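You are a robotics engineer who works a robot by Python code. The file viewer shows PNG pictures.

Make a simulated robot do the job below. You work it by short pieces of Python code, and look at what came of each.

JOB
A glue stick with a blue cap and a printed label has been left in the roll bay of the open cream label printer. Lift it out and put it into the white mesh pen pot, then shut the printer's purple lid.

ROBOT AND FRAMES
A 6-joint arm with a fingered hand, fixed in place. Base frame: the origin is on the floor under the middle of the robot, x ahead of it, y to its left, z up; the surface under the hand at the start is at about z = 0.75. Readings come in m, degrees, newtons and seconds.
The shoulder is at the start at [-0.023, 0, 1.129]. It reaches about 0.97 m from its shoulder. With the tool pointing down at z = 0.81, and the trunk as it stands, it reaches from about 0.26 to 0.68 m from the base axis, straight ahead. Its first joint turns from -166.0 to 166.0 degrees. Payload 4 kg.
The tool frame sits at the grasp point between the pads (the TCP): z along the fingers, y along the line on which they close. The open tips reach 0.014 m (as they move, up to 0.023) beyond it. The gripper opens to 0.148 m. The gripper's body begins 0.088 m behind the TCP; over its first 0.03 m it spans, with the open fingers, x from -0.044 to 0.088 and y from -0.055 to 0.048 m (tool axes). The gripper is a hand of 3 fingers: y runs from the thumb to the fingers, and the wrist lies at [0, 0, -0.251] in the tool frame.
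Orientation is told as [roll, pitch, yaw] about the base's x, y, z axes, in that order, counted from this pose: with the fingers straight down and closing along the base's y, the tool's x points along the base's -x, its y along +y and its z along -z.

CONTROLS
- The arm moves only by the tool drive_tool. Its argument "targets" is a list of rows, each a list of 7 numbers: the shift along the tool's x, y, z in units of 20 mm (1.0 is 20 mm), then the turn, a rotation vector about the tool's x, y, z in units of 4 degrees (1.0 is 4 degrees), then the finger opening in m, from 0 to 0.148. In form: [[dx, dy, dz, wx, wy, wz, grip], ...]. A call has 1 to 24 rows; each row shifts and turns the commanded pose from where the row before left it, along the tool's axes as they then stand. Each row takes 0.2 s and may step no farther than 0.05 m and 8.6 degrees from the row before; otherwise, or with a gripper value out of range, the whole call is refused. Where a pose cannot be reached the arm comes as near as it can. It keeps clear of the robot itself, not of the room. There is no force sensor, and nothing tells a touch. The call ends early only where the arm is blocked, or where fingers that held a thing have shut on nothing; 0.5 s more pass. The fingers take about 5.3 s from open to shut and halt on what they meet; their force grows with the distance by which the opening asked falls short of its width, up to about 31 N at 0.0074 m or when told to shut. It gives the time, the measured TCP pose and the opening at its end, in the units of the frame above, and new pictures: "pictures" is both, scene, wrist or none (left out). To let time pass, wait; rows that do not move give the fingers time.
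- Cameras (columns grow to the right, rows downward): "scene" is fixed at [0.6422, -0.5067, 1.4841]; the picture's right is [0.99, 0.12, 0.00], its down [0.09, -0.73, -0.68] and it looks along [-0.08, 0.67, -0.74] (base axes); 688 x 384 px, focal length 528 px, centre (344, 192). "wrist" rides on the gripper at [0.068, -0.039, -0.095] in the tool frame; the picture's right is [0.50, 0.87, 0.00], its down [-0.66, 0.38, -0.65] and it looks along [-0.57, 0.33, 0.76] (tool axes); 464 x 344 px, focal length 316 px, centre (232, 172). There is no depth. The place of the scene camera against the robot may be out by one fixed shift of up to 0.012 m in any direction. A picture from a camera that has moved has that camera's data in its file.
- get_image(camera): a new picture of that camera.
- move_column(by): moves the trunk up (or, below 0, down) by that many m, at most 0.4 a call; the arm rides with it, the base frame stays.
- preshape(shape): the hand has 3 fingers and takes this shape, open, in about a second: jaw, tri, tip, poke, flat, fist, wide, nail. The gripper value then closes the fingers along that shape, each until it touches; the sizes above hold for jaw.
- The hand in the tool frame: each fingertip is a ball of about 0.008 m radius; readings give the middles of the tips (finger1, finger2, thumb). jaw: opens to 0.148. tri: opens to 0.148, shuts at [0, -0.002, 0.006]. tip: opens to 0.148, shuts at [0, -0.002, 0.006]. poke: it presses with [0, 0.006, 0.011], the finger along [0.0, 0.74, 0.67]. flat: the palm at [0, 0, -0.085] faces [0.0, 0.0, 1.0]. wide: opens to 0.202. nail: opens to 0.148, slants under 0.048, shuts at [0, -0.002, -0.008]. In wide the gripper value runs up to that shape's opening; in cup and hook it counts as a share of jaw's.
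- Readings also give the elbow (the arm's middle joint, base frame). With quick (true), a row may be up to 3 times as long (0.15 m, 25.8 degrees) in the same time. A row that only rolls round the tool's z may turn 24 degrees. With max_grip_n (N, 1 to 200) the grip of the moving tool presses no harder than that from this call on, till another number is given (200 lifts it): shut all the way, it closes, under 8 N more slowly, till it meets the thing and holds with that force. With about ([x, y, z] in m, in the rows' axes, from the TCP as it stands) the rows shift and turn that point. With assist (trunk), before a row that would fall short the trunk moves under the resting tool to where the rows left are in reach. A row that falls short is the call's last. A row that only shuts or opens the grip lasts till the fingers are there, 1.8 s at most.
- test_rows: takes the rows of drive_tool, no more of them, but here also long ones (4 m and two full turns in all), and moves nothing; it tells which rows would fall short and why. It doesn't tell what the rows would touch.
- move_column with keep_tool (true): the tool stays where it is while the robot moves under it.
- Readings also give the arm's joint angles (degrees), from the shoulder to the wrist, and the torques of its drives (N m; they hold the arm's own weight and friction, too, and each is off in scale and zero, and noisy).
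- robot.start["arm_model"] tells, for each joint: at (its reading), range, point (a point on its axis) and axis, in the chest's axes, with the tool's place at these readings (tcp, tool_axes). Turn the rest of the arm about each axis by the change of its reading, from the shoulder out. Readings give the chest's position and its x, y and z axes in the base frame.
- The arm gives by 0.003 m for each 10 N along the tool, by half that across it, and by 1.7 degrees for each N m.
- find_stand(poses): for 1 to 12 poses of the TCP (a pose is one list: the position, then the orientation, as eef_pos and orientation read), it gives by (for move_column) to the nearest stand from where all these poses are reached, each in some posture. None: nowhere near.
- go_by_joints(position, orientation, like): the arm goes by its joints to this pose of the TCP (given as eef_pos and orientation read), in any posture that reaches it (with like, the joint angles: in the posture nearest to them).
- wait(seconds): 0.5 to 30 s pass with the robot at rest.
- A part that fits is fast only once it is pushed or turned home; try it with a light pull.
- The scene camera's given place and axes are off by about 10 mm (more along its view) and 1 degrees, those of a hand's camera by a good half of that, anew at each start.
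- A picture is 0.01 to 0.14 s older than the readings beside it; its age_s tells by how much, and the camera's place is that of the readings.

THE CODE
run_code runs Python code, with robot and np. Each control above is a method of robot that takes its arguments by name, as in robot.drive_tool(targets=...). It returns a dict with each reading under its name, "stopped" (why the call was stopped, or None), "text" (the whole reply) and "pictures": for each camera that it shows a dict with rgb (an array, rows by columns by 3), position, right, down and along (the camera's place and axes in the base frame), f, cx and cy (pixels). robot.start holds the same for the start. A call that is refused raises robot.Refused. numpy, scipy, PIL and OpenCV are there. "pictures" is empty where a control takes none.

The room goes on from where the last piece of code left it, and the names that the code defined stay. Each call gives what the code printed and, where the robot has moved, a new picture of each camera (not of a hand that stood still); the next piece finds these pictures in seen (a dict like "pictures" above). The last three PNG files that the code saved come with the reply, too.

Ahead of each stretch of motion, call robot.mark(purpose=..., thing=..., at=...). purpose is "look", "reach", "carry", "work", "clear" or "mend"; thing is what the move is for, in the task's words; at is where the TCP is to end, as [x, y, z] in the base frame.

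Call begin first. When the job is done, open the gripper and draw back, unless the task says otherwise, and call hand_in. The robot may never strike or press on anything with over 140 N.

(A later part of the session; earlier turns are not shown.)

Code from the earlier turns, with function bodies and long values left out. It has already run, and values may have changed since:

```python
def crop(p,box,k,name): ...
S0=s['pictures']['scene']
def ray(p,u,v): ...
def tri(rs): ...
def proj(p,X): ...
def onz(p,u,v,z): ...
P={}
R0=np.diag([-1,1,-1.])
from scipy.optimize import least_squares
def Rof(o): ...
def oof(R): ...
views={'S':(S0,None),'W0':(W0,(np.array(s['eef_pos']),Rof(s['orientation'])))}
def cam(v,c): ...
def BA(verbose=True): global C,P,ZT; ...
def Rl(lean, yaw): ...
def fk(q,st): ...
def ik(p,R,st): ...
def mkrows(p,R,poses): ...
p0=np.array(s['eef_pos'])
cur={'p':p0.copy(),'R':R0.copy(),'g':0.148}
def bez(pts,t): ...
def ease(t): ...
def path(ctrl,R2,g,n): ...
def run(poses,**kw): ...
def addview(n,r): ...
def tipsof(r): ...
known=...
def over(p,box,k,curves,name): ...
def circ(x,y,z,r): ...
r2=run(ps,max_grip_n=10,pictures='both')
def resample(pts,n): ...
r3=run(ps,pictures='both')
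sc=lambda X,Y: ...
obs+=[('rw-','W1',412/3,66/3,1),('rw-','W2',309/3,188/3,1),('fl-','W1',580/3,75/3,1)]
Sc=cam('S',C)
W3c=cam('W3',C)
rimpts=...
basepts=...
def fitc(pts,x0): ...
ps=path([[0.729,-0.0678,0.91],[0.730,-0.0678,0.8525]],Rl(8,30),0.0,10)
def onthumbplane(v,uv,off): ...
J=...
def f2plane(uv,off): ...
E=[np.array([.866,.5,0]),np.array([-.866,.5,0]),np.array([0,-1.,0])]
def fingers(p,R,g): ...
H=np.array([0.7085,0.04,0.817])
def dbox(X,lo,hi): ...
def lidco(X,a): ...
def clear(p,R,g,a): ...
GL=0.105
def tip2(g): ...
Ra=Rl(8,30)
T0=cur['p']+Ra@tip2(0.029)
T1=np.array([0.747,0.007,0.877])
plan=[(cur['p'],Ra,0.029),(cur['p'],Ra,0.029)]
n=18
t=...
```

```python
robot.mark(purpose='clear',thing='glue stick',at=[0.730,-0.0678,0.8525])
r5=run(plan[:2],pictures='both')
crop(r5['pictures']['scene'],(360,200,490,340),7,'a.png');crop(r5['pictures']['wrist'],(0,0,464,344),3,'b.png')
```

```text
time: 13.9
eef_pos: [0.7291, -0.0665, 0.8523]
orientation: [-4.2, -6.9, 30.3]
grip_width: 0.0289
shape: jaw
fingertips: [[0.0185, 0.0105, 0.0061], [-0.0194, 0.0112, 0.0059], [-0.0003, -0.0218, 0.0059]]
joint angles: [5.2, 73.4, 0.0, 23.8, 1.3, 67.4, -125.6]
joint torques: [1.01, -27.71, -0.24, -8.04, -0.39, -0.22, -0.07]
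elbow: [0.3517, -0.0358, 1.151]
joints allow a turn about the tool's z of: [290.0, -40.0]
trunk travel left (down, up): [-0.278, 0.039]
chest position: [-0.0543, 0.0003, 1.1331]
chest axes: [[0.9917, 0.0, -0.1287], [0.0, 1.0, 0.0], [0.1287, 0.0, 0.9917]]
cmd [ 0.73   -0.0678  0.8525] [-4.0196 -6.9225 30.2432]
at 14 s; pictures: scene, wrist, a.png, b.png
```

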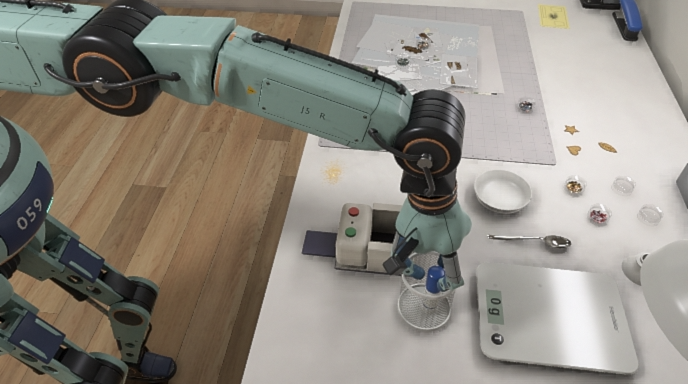

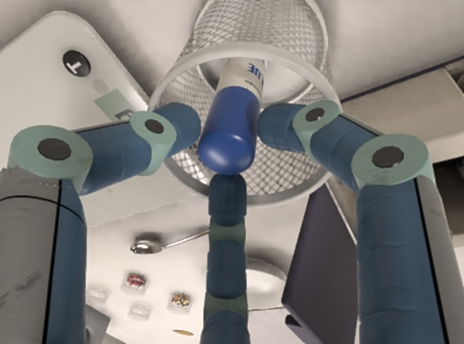

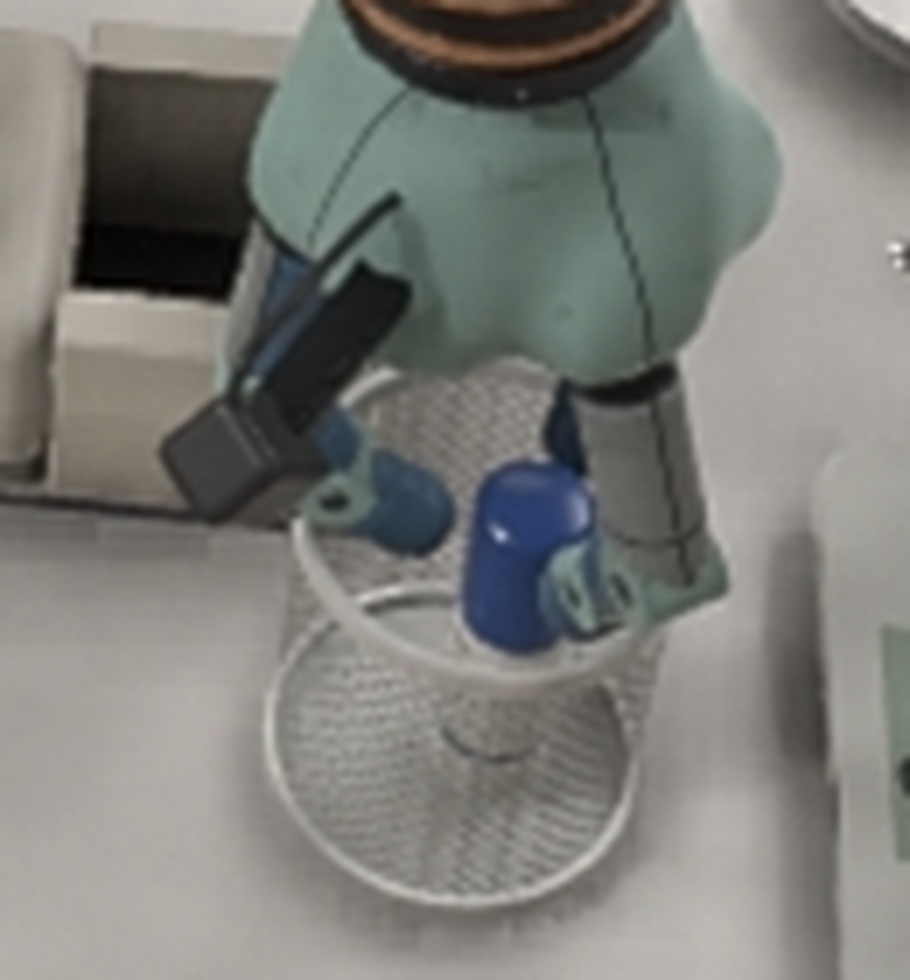

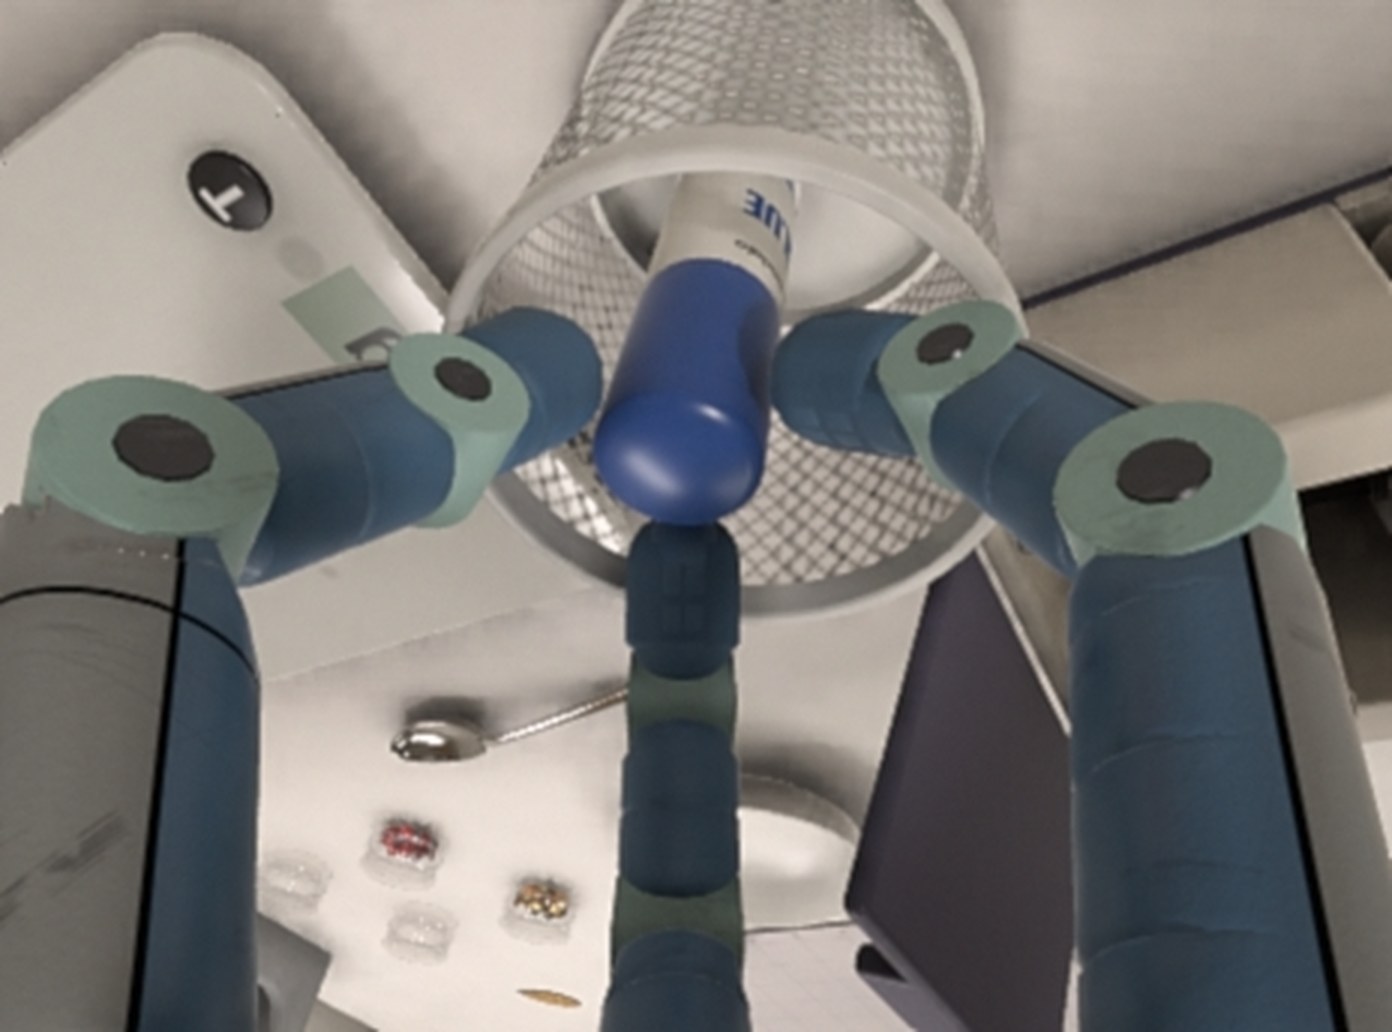

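```python
robot.mark(purpose='reach',thing="printer's purple lid",at=[float(a) for a in plan[-1][0]])
r6=run(plan[2:],pictures='both')
print(tipsof(r6))
crop(r6['pictures']['scene'],(310,140,490,340),5,'a.png');crop(r6['pictures']['wrist'],(0,0,464,344),3,'b.png')
```

```text
time: 17.9
eef_pos: [0.6857, 0.0088, 0.8779]
orientation: [2.4, -4.4, -30.4]
grip_width: 0.1032
shape: jaw
fingertips: [[0.0516, 0.0294, 0.0055], [-0.0523, 0.0296, 0.0058], [0.0004, -0.0596, 0.0068]]
joint angles: [-0.7, 59.3, 0.0, 48.9, -0.3, 59.4, -58.9]
joint torques: [1.13, -26.95, -0.46, -7.72, -0.48, 0.02, 0.03]
elbow: [0.3342, 0.0035, 1.2425]
joints allow a turn about the tool's z of: [230.0, -110.0]
trunk travel left (down, up): [-0.278, 0.039]
chest position: [-0.0542, 0.0003, 1.1331]
chest axes: [[0.9917, 0.0, -0.1287], [0.0, 1.0, 0.0], [0.1287, 0.0, 0.9917]]
cmd [0.6863 0.007  0.8772] [  2.5048  -4.3288 -30.0947]
[array([0.6566, 0.0602, 0.8697]), array([0.7461, 0.008 , 0.8774]), array([ 0.656 , -0.0425,  0.8686])]
at 18 s; pictures: scene, wrist, a.png, b.png
```

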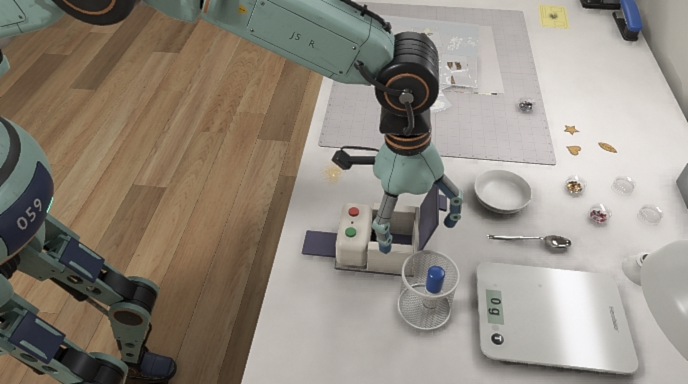

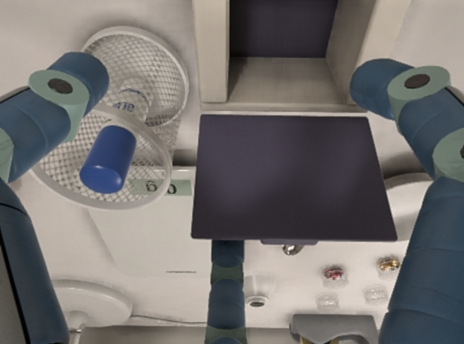

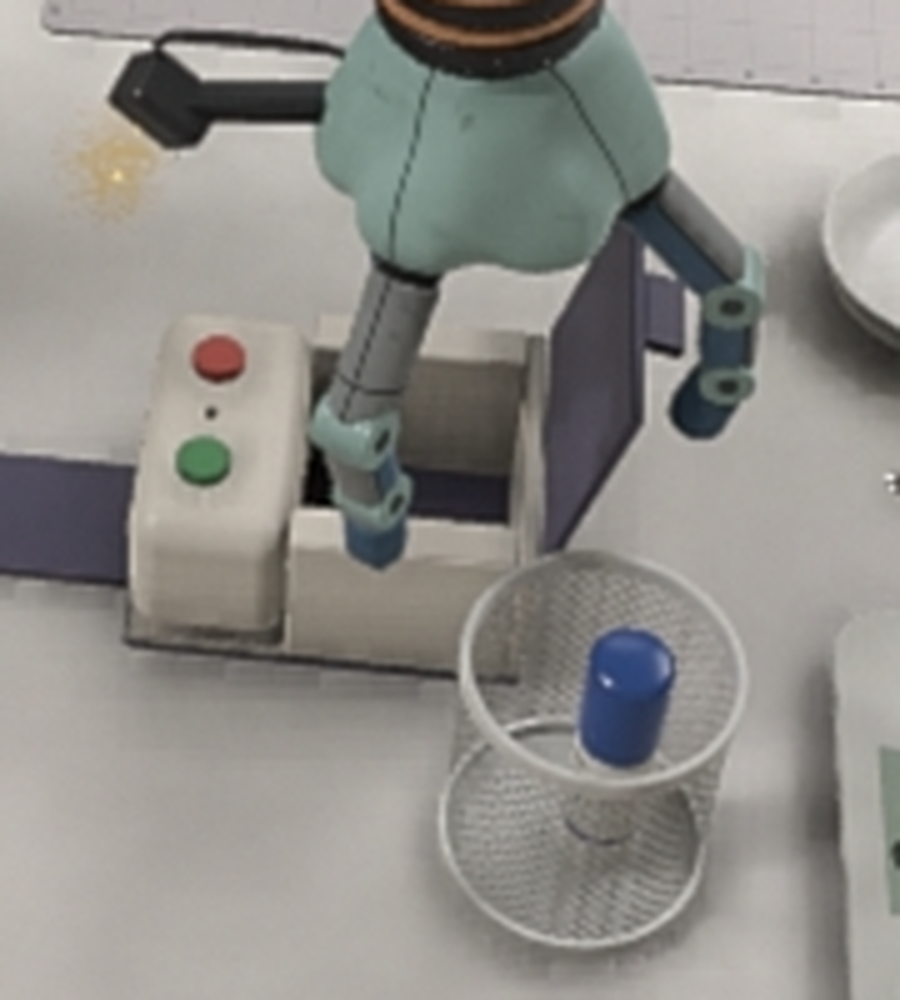

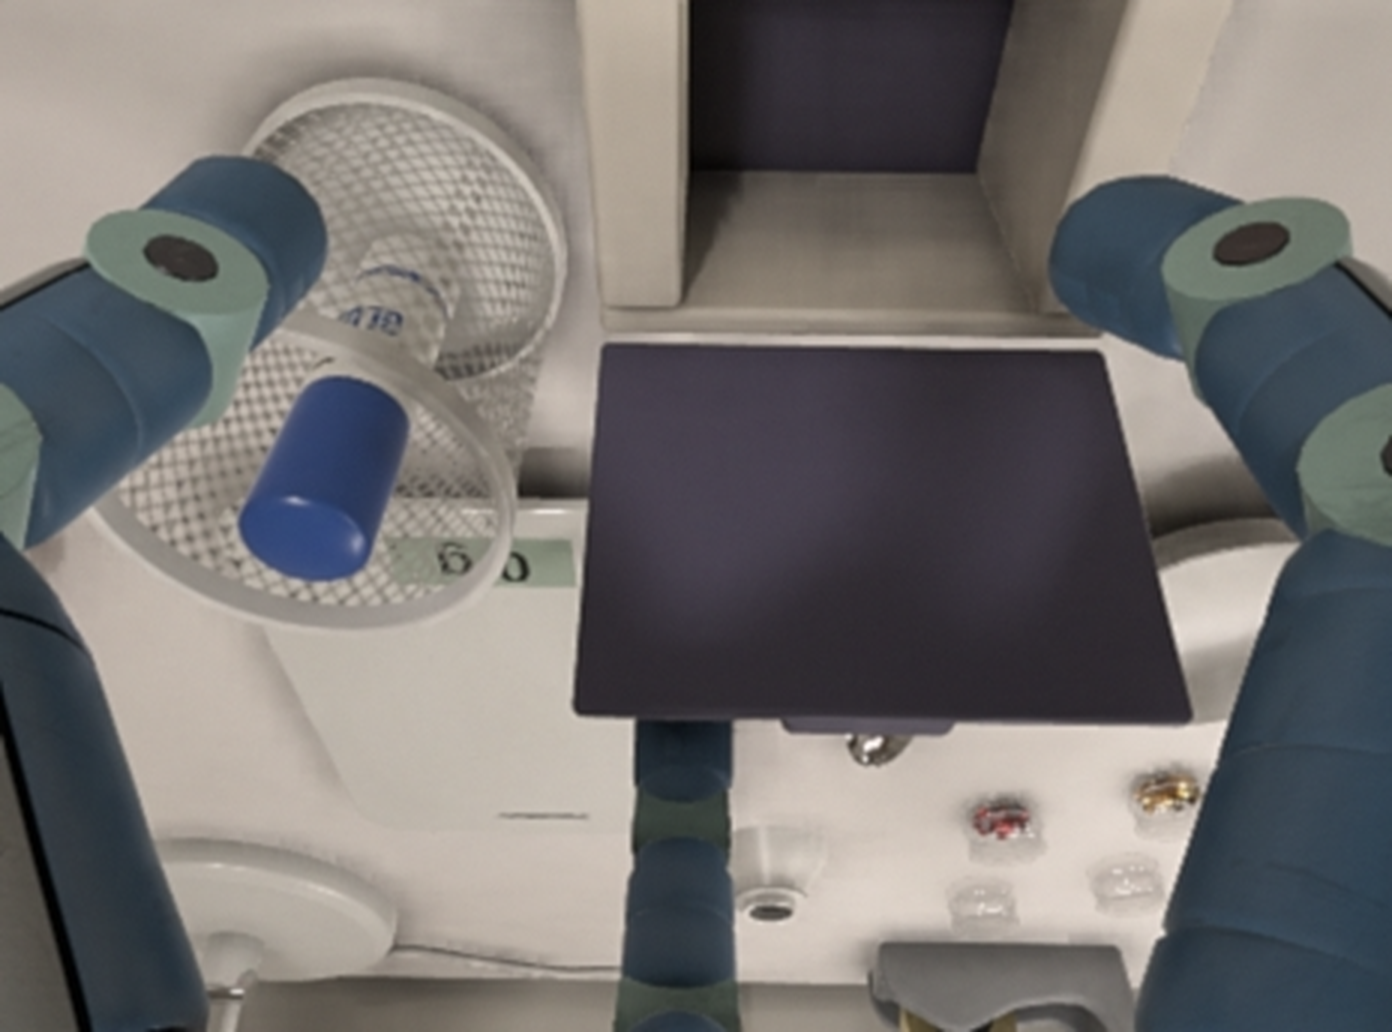

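```python
addview('W6',r6)
for k,(u,v,sg) in {'lid+y':(1193,722,1),'lid-y':(572,714,1),'hinge-':(601,344,1),'hinge+':(1102,352,1),'wi-':(681,305,1),'wo-':(604,303,1),'fl-':(688,170,1),'rw-':(601,330,1)}.items(): obs.append((k,'W6',u/3,v/3,sg))
obs+=[('wi-','W2',407/3,255/3,1),('wi-','W1',487/3,125/3,1),('wo-','W2',333/3,176/3,1),('wo-','W1',433/3,55/3,1),('fl-','W2',549/3,184/3,1),('wi-','W3',960/3,279/3,1),('wall-in','W3',1237/3,175/3,1)]
known+=[(tipsof(r6)[1],'S',310+697/5,140+412/5,.8)]
BA(False);Sc=cam('S',C)
for k in('lid+y','lid-y','hinge-','hinge+','wi-','wo-','rw-','fl-','wall-in','red','led'): print(k,P[k])
H=np.array([0.708,0.04,0.8155])
def arc(a,u=0.060,n=0.0105):
    a=np.radians(a);X=H+u*np.array([-np.cos(a),0,np.sin(a)])+n*np.array([np.sin(a),0,np.cos(a)]);X[1]=0.008;return X
plan2=[];n=18
for i in range(1,n+1):
    t=ease(i/n);a=113+(4-113)*t;R=Rl(5-13*t,-30);T=arc(a,u=0.060+0.011*np.clip(1-t/0.2,0,1))
    plan2.append((T-R@tip2(GL),R,GL));print(round(a),T,clear(*plan2[-1],min(a,106)))
print(robot.test_rows(targets=mkrows(cur['p'],cur['R'],plan2))['text'])
```

```text
lid+y [0.7271 0.089  0.8878]
lid-y [ 0.728  -0.0093  0.888 ]
hinge- [ 0.7079 -0.0096  0.8163]
hinge+ [0.7068 0.0885 0.8169]
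wi- [0.6988 0.0056 0.8144]
wo- [ 0.7007 -0.0091  0.813 ]
rw- [ 0.7049 -0.0097  0.8147]
fl- [0.6762 0.0074 0.8071]
wall-in [0.6285 0.006  0.813 ]
red [0.5979 0.061  0.8191]
led [0.5983 0.0392 0.816 ]
111 [0.7423 0.008  0.8771] [[58, 67, 98, 46], [3, 8, 38, 117], [67, 94, 32, 56]]
107 [0.7376 0.008  0.8774] [[63, 72, 101, 45], [-2, 8, 38, 113], [72, 98, 36, 55]]
102 [0.7318 0.008  0.8773] [[66, 73, 104, 44], [-2, 8, 37, 108], [74, 99, 41, 54]]
96 [0.7251 0.008  0.8765] [[69, 73, 108, 43], [-1, 8, 36, 102], [76, 99, 47, 54]]
90 [0.718  0.008  0.8756] [[70, 72, 112, 44], [0, 8, 35, 96], [77, 98, 54, 54]]
82 [0.7104 0.008  0.8764] [[69, 71, 117, 46], [0, 8, 37, 90], [76, 97, 61, 56]]
75 [0.7022 0.008  0.8761] [[67, 69, 122, 47], [0, 8, 38, 83], [75, 96, 69, 57]]
67 [0.6939 0.008  0.8747] [[65, 67, 128, 47], [0, 8, 39, 76], [73, 94, 77, 57]]
58 [0.6856 0.008  0.8721] [[64, 66, 133, 46], [0, 9, 41, 68], [72, 93, 84, 56]]
50 [0.6778 0.008  0.8684] [[63, 65, 138, 44], [0, 9, 42, 60], [71, 93, 91, 54]]
42 [0.6707 0.008  0.8637] [[63, 65, 143, 41], [0, 9, 44, 51], [71, 92, 97, 51]]
35 [0.6646 0.008  0.8583] [[63, 65, 147, 37], [0, 9, 46, 43], [71, 93, 102, 48]]
27 [0.6596 0.008  0.8525] [[64, 66, 150, 33], [0, 10, 48, 35], [72, 93, 106, 45]]
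21 [0.6557 0.008  0.8467] [[65, 66, 153, 29], [0, 10, 50, 29], [73, 94, 110, 43]]
15 [0.6528 0.008  0.8413] [[66, 68, 155, 26], [0, 10, 52, 23], [74, 94, 112, 40]]
10 [0.6508 0.008  0.8365] [[67, 68, 153, 24], [0, 10, 52, 18], [75, 95, 113, 39]]
6 [0.6496 0.008  0.8327] [[68, 68, 151, 22], [0, 10, 53, 15], [76, 95, 114, 37]]
4 [0.6489 0.008  0.8302] [[68, 68, 150, 21], [0, 10, 53, 13], [76, 95, 114, 37]]
every row is in reach
fingertips at the last pose, as now bent (base frame): [[0.558, 0.061, 0.843], [0.647, 0.009, 0.83], [0.558, -0.043, 0.843]]
at 18 s; pictures: scene, wrist
```

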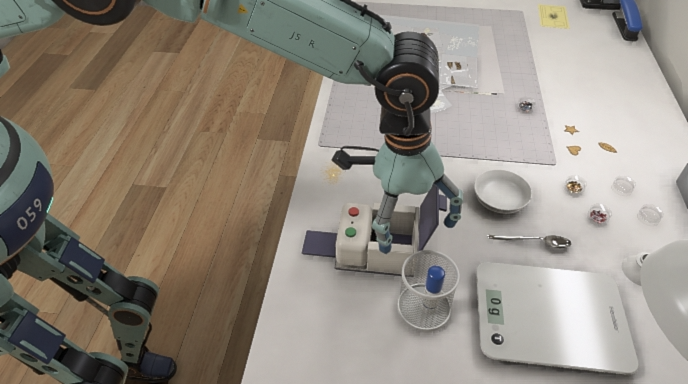

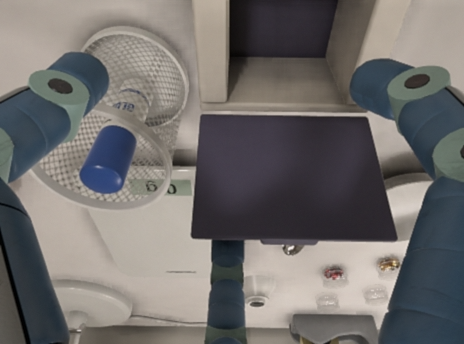

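```python
robot.mark(purpose='work',thing="printer's purple lid",at=[float(a) for a in plan2[-1][0]])
r7=run(plan2,pictures='both',max_grip_n=30)
print(tipsof(r7))
crop(r7['pictures']['scene'],(290,160,470,340),6,'a.png');crop(r7['pictures']['wrist'],(0,0,464,344),3,'b.png')
```

```text
time: 21.8
eef_pos: [0.5895, 0.0107, 0.8438]
orientation: [-4.1, 6.7, -30.5]
grip_width: 0.1036
shape: jaw
fingertips: [[0.0516, 0.0294, 0.0055], [-0.0523, 0.0296, 0.0058], [0.0004, -0.0596, 0.0068]]
joint angles: [-0.8, 54.6, 0.0, 65.0, -0.1, 60.8, -58.9]
joint torques: [0.79, -25.5, 0.05, -6.04, -0.42, 0.19, -0.03]
elbow: [0.3255, 0.0052, 1.2708]
joints allow a turn about the tool's z of: [230.0, -110.0]
trunk travel left (down, up): [-0.278, 0.039]
chest position: [-0.0542, 0.0003, 1.1331]
chest axes: [[0.9917, 0.0, -0.1288], [0.0, 1.0, 0.0], [0.1288, 0.0, 0.9917]]
cmd [0.5897 0.008  0.844 ] [ -4.0196   6.9225 -30.2432]
[array([0.5593, 0.0621, 0.8423]), array([0.6482, 0.0099, 0.8299]), array([ 0.5585, -0.0406,  0.8413])]
at 22 s; pictures: scene, wrist, a.png, b.png
```

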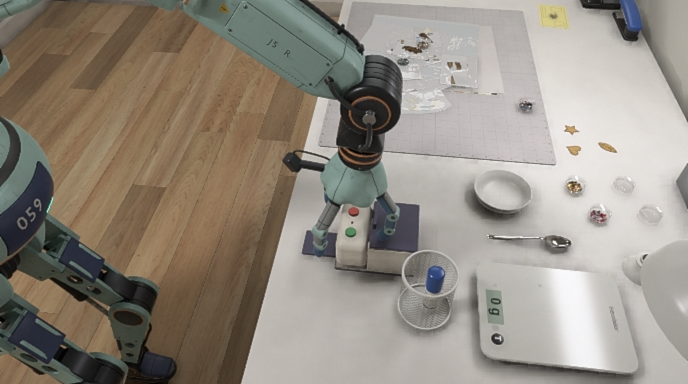

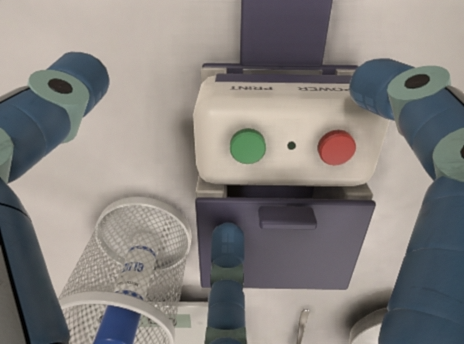

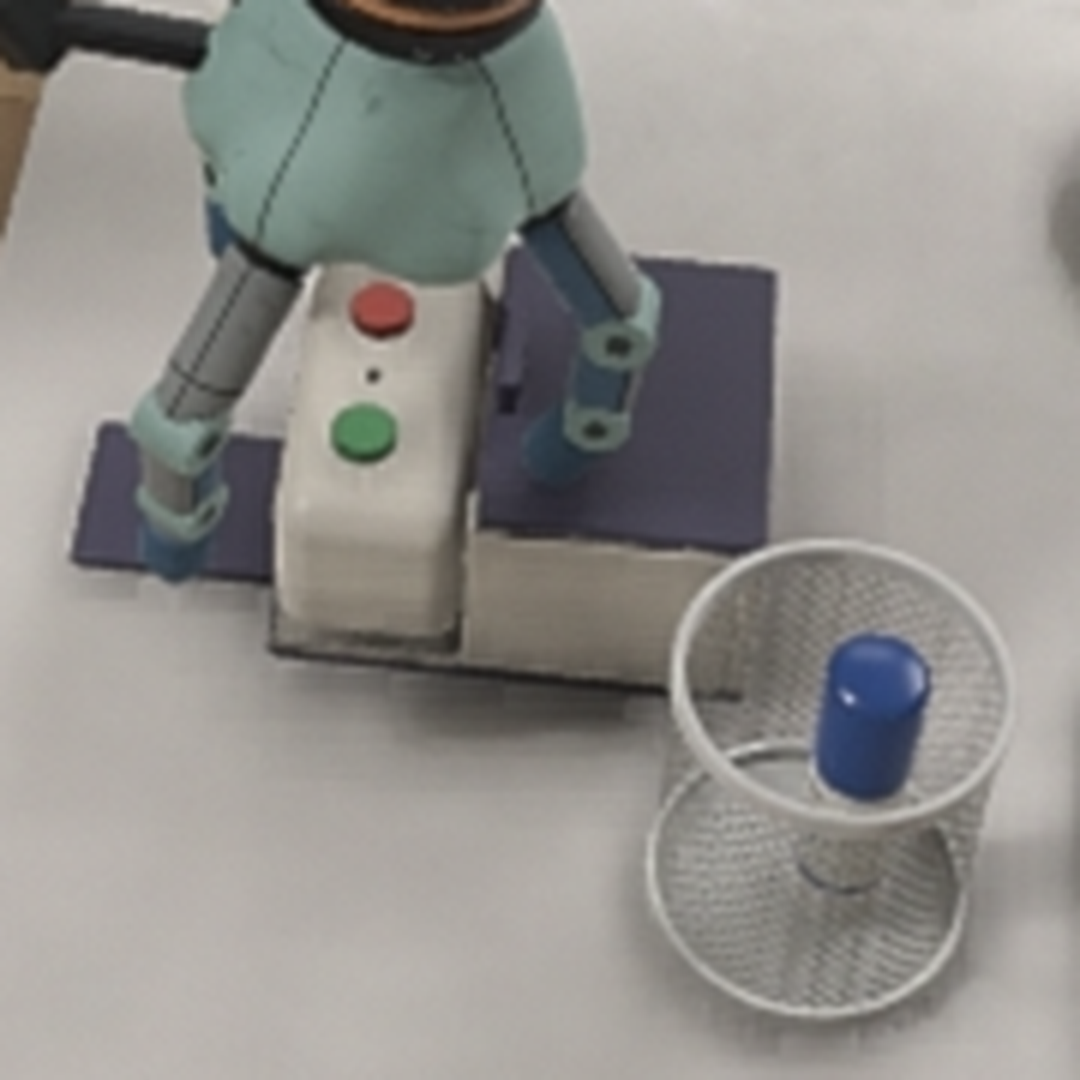

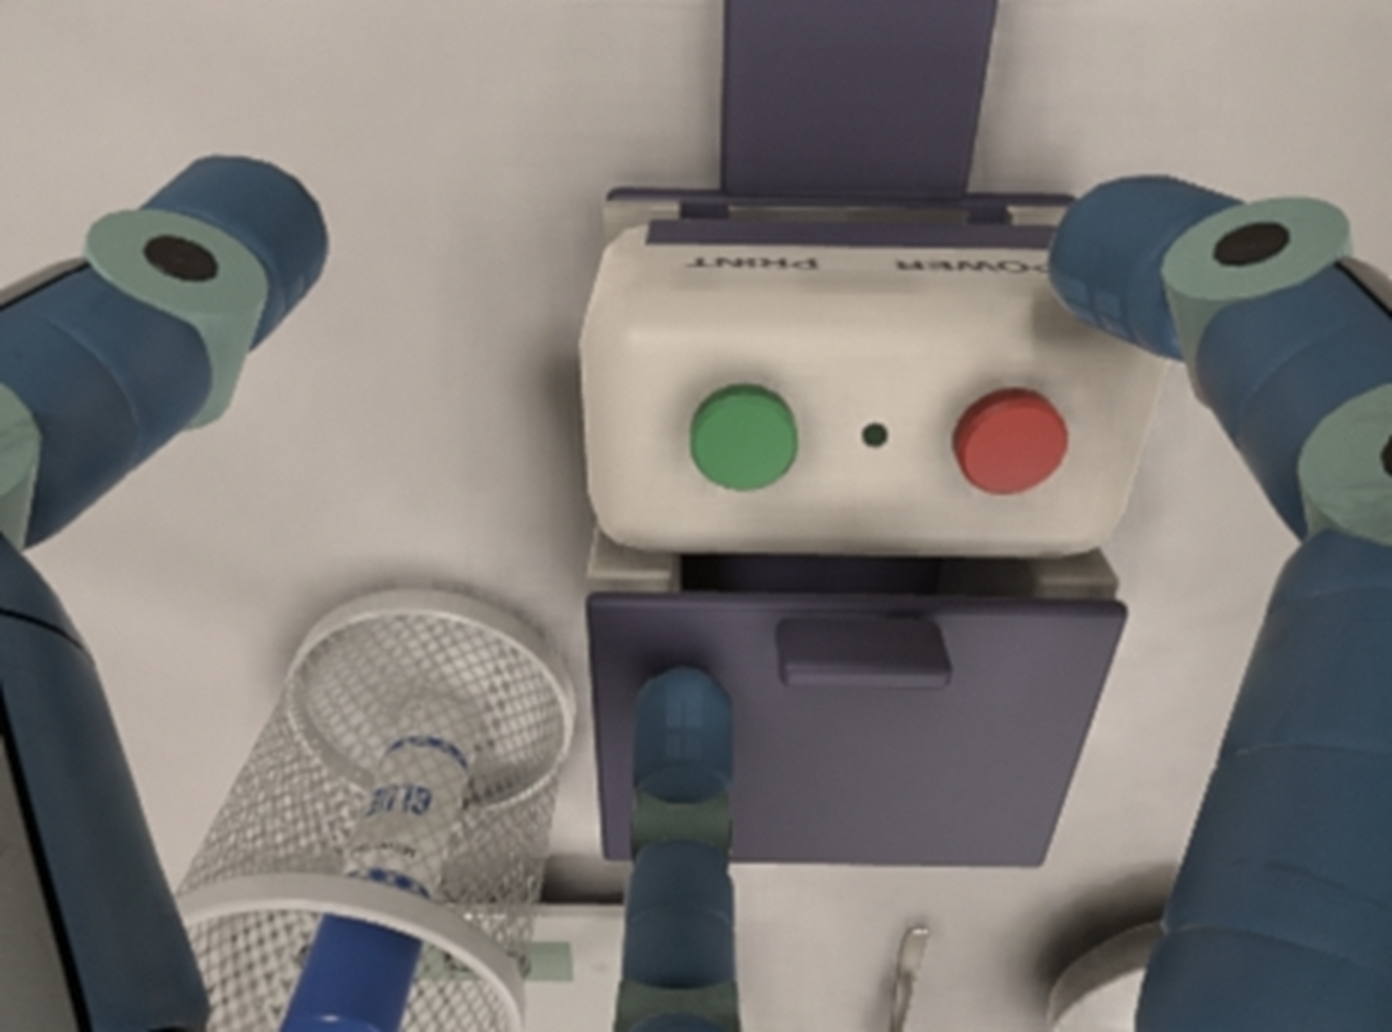

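```python
tgt=cur['p']+[0,0,-0.0065]
robot.mark(purpose='work',thing="printer's purple lid",at=[float(a) for a in tgt])
r8=run(path([tgt],cur['R'],GL,3),pictures='both')
print(tipsof(r8))
crop(r8['pictures']['scene'],(290,160,470,340),6,'a.png');crop(r8['pictures']['wrist'],(0,0,464,344),3,'b.png')
```

```text
time: 23.0
eef_pos: [0.5903, 0.0096, 0.8426]
orientation: [-3.5, 5.9, -30.5]
grip_width: 0.1035
shape: jaw
fingertips: [[0.0516, 0.0294, 0.0055], [-0.0525, 0.0297, 0.0051], [0.0004, -0.0596, 0.0068]]
joint angles: [-0.8, 54.2, 0.0, 66.4, -0.1, 58.8, -58.8]
joint torques: [1.02, -18.76, -0.62, -2.6, -0.26, 0.29, -0.07]
elbow: [0.3229, 0.0029, 1.2724]
joints allow a turn about the tool's z of: [230.0, -110.0]
trunk travel left (down, up): [-0.278, 0.039]
chest position: [-0.0541, -0.0004, 1.1329]
chest axes: [[0.9918, 0.0, -0.1278], [0.0, 1.0, 0.0], [0.1278, 0.0, 0.9918]]
cmd [0.5897 0.008  0.8375] [ -4.0196   6.9225 -30.2432]
[array([0.5602, 0.061 , 0.8407]), array([0.6496, 0.0087, 0.8303]), array([ 0.5593, -0.0416,  0.8395])]
at 23 s; pictures: scene, wrist, a.png, b.png
```

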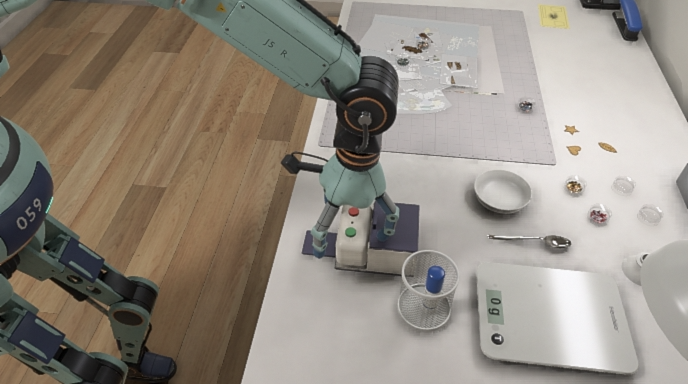

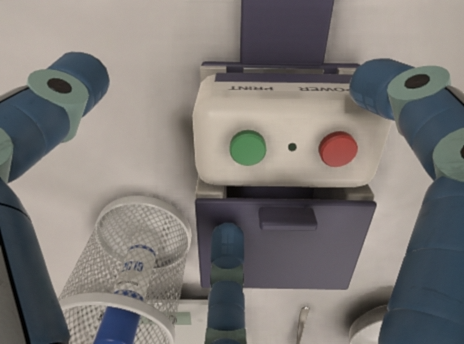

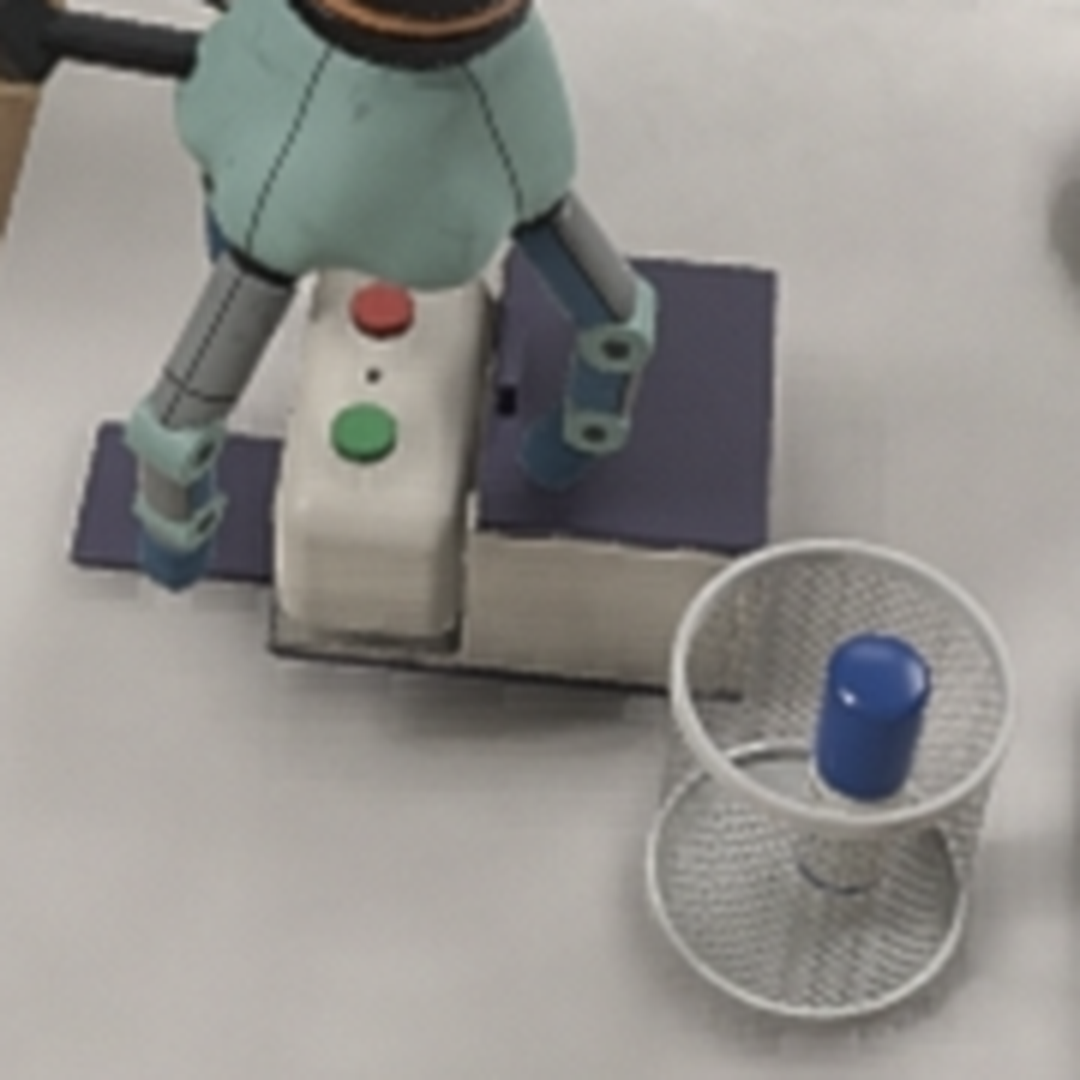

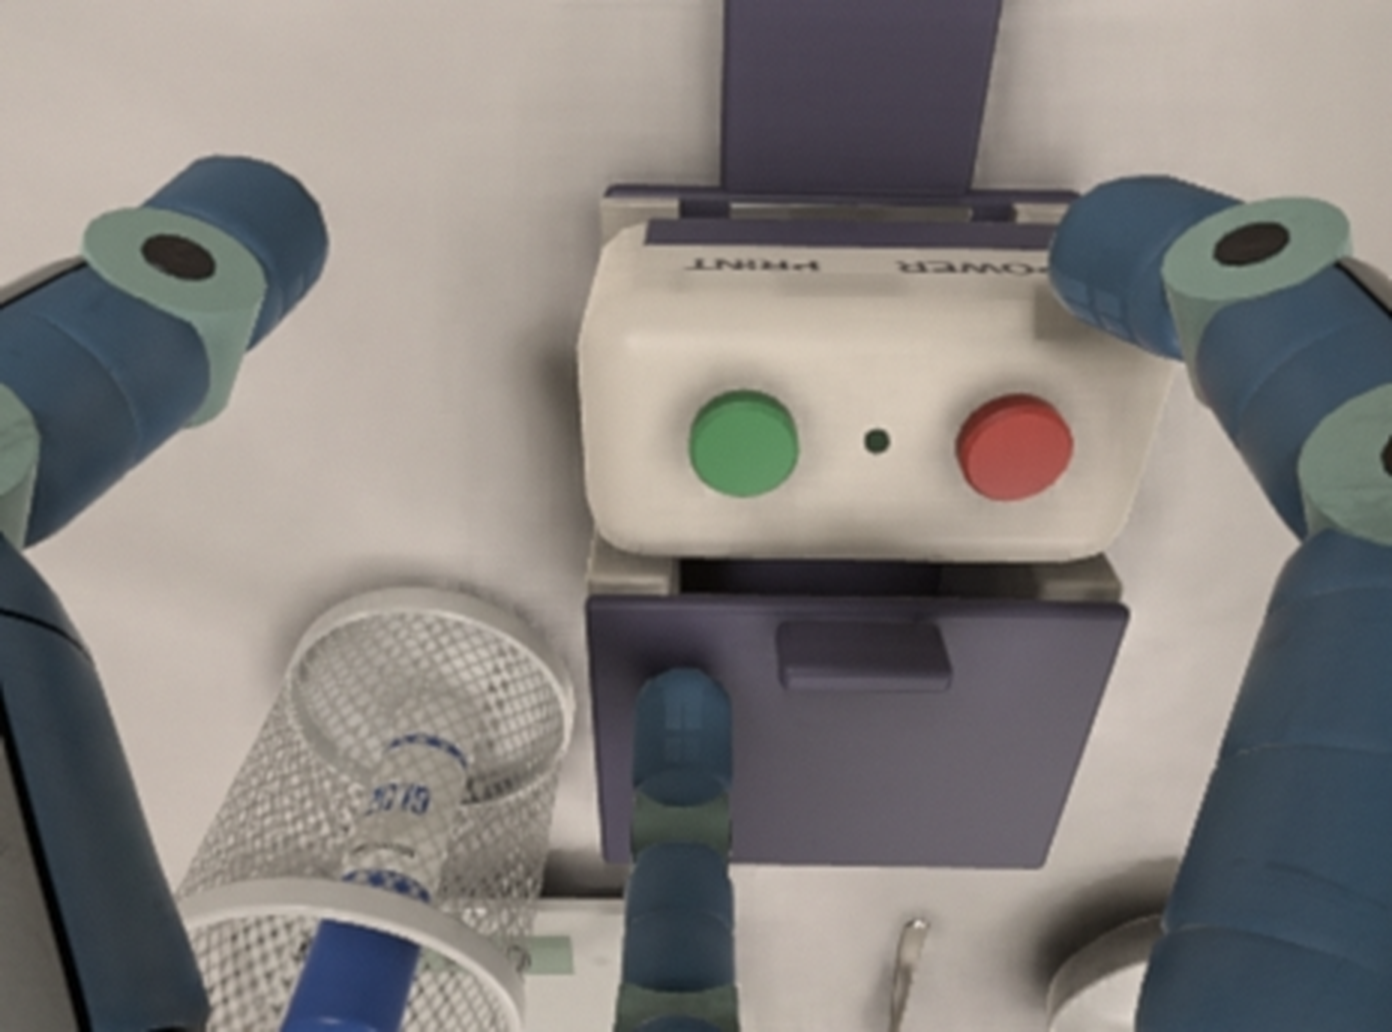

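```python
addview('W7',r7)
for k,(u,v,sg) in {'led':(875,434,.8),'red':(1011,446,1),'green':(744,441,1),'base-':(607,190,1.2),'cf-':(588,603,1),'cf+':(1128,611,1),'cb-':(604,859,1),'cb+':(1044,865,1),'wall-in':(671,575,1.5)}.items(): obs.append((k,'W7',u/3,v/3,sg))
for k,a in {'cf-':(477,522),'cf+':(508,250),'cb+':(777,270),'cb-':(768,546)}.items(): obs.append((k,'S',290+a[0]/6,160+a[1]/6,.7))
BA(False);Sc=cam('S',C);W7c=cam('W7',C)
for k in('cf-','cf+','cb-','cb+','hinge-','hinge+','lid-y','lid+y','wi-','wo-','rw-','wall-in','red','led'): print(k,P[k])
# height of each edge from the lid's known width, wrist view only
for z in (0.816,0.818,0.82,0.822,0.824):
    print(z,np.linalg.norm(onz(W7c,588/3,603/3,z)-onz(W7c,1128/3,611/3,z)),np.linalg.norm(onz(W7c,604/3,859/3,z)-onz(W7c,1044/3,865/3,z)),onz(W7c,588/3,603/3,z),onz(W7c,604/3,859/3,z))
crop(r8['pictures']['scene'],(355,225,435,285),14,'a.png');crop(S0,(355,225,435,285),14,'b.png');crop(r8['pictures']['wrist'],(185,165,385,235),7,'c.png')
```

```text
cf- [ 0.6314 -0.0088  0.8194]
cf+ [0.6309 0.0895 0.8201]
cb- [ 0.7056 -0.0085  0.8186]
cb+ [0.7058 0.0908 0.8181]
hinge- [ 0.7078 -0.0094  0.8164]
hinge+ [0.7069 0.0882 0.8172]
lid-y [ 0.728  -0.0092  0.8878]
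lid+y [0.7274 0.0889 0.8877]
wi- [0.6987 0.0057 0.8146]
wo- [ 0.7004 -0.009   0.8137]
rw- [ 0.7044 -0.0096  0.8153]
wall-in [0.6288 0.0063 0.8137]
red [0.5983 0.062  0.8183]
led [0.5985 0.0403 0.8145]
0.816 0.10131349075644026 0.10133626095318861 [ 0.6342 -0.0092  0.816 ] [ 0.7087 -0.009   0.816 ]
0.818 0.09986741046732764 0.09988985565767801 [ 0.6326 -0.0089  0.818 ] [ 0.7061 -0.0088  0.818 ]
0.82 0.098421330178215 0.0984434503621674 [ 0.6311 -0.0086  0.82  ] [ 0.7035 -0.0085  0.82  ]
0.822 0.09697524988910236 0.09699704506665678 [ 0.6295 -0.0083  0.822 ] [ 0.7008 -0.0082  0.822 ]
0.824 0.09552916959998972 0.09555063977114618 [ 0.6279 -0.0081  0.824 ] [ 0.6982 -0.0079  0.824 ]
at 23 s; pictures: a.png, b.png, c.png
```

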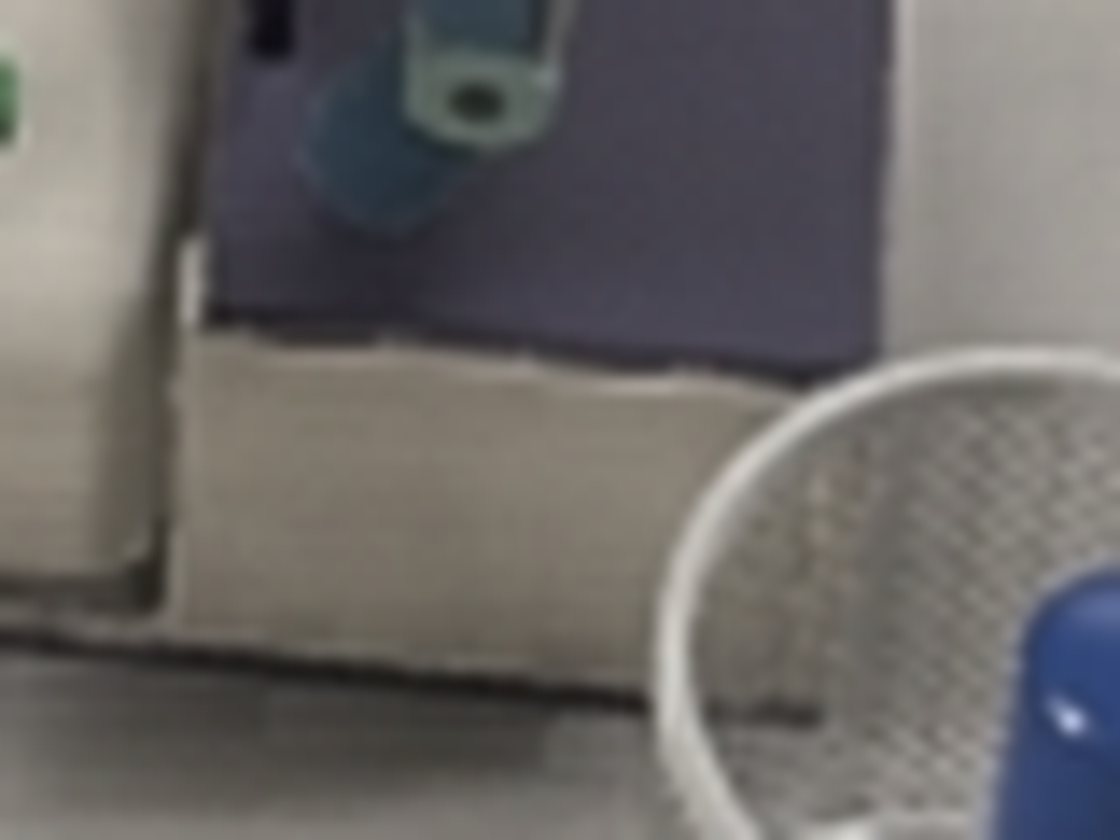

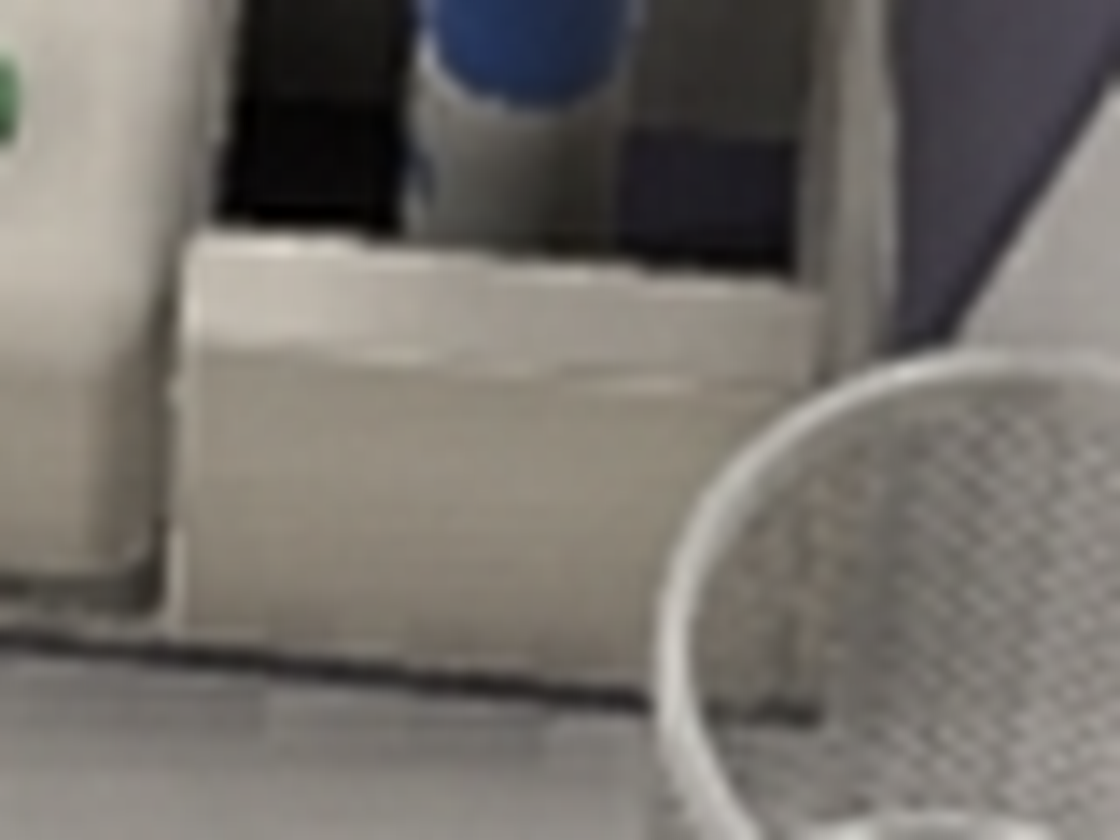

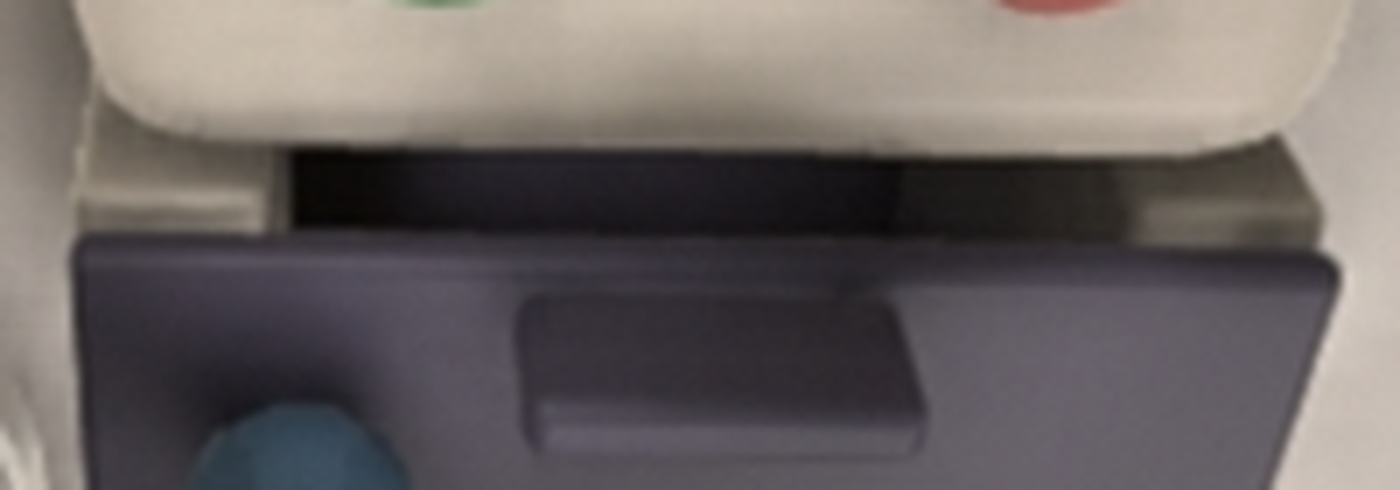

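```python
robot.mark(purpose='clear',thing="printer's purple lid",at=[0.55,0.008,0.98])
r9=run(path([cur['p']+[0,0,0.07],[0.55,0.008,0.98]],Rl(0,-30),lambda t:float(np.clip(GL+(t-0.1)*0.06,GL,0.148)),10),pictures='both')
crop(r9['pictures']['scene'],(290,160,480,340),6,'a.png');crop(r9['pictures']['wrist'],(0,0,464,344),3,'b.png');crop(r9['pictures']['scene'],(355,225,435,285),14,'c.png')
```

```text
time: 25.4
eef_pos: [0.5485, 0.0094, 0.9797]
orientation: [0.1, -0.1, -29.9]
grip_width: 0.1478
shape: jaw
fingertips: [[0.0717, 0.0409, 0.0063], [-0.0715, 0.0412, 0.0054], [-0.0003, -0.0826, 0.006]]
joint angles: [-0.9, 31.7, 0.0, 85.4, 0.1, 55.4, -59.1]
joint torques: [0.74, -20.89, -0.17, -7.02, -0.31, 0.15, -0.06]
elbow: [0.2412, 0.0027, 1.3964]
joints allow a turn about the tool's z of: [230.0, -110.0]
trunk travel left (down, up): [-0.278, 0.039]
chest position: [-0.0518, -0.0002, 1.1322]
chest axes: [[0.9917, 0.0, -0.1288], [0.0, 1.0, 0.0], [0.1288, 0.0, 0.9917]]
cmd [0.55  0.008 0.98 ] [  0.   0. -30.]
at 25 s; pictures: scene, wrist, a.png, b.png, c.png
```

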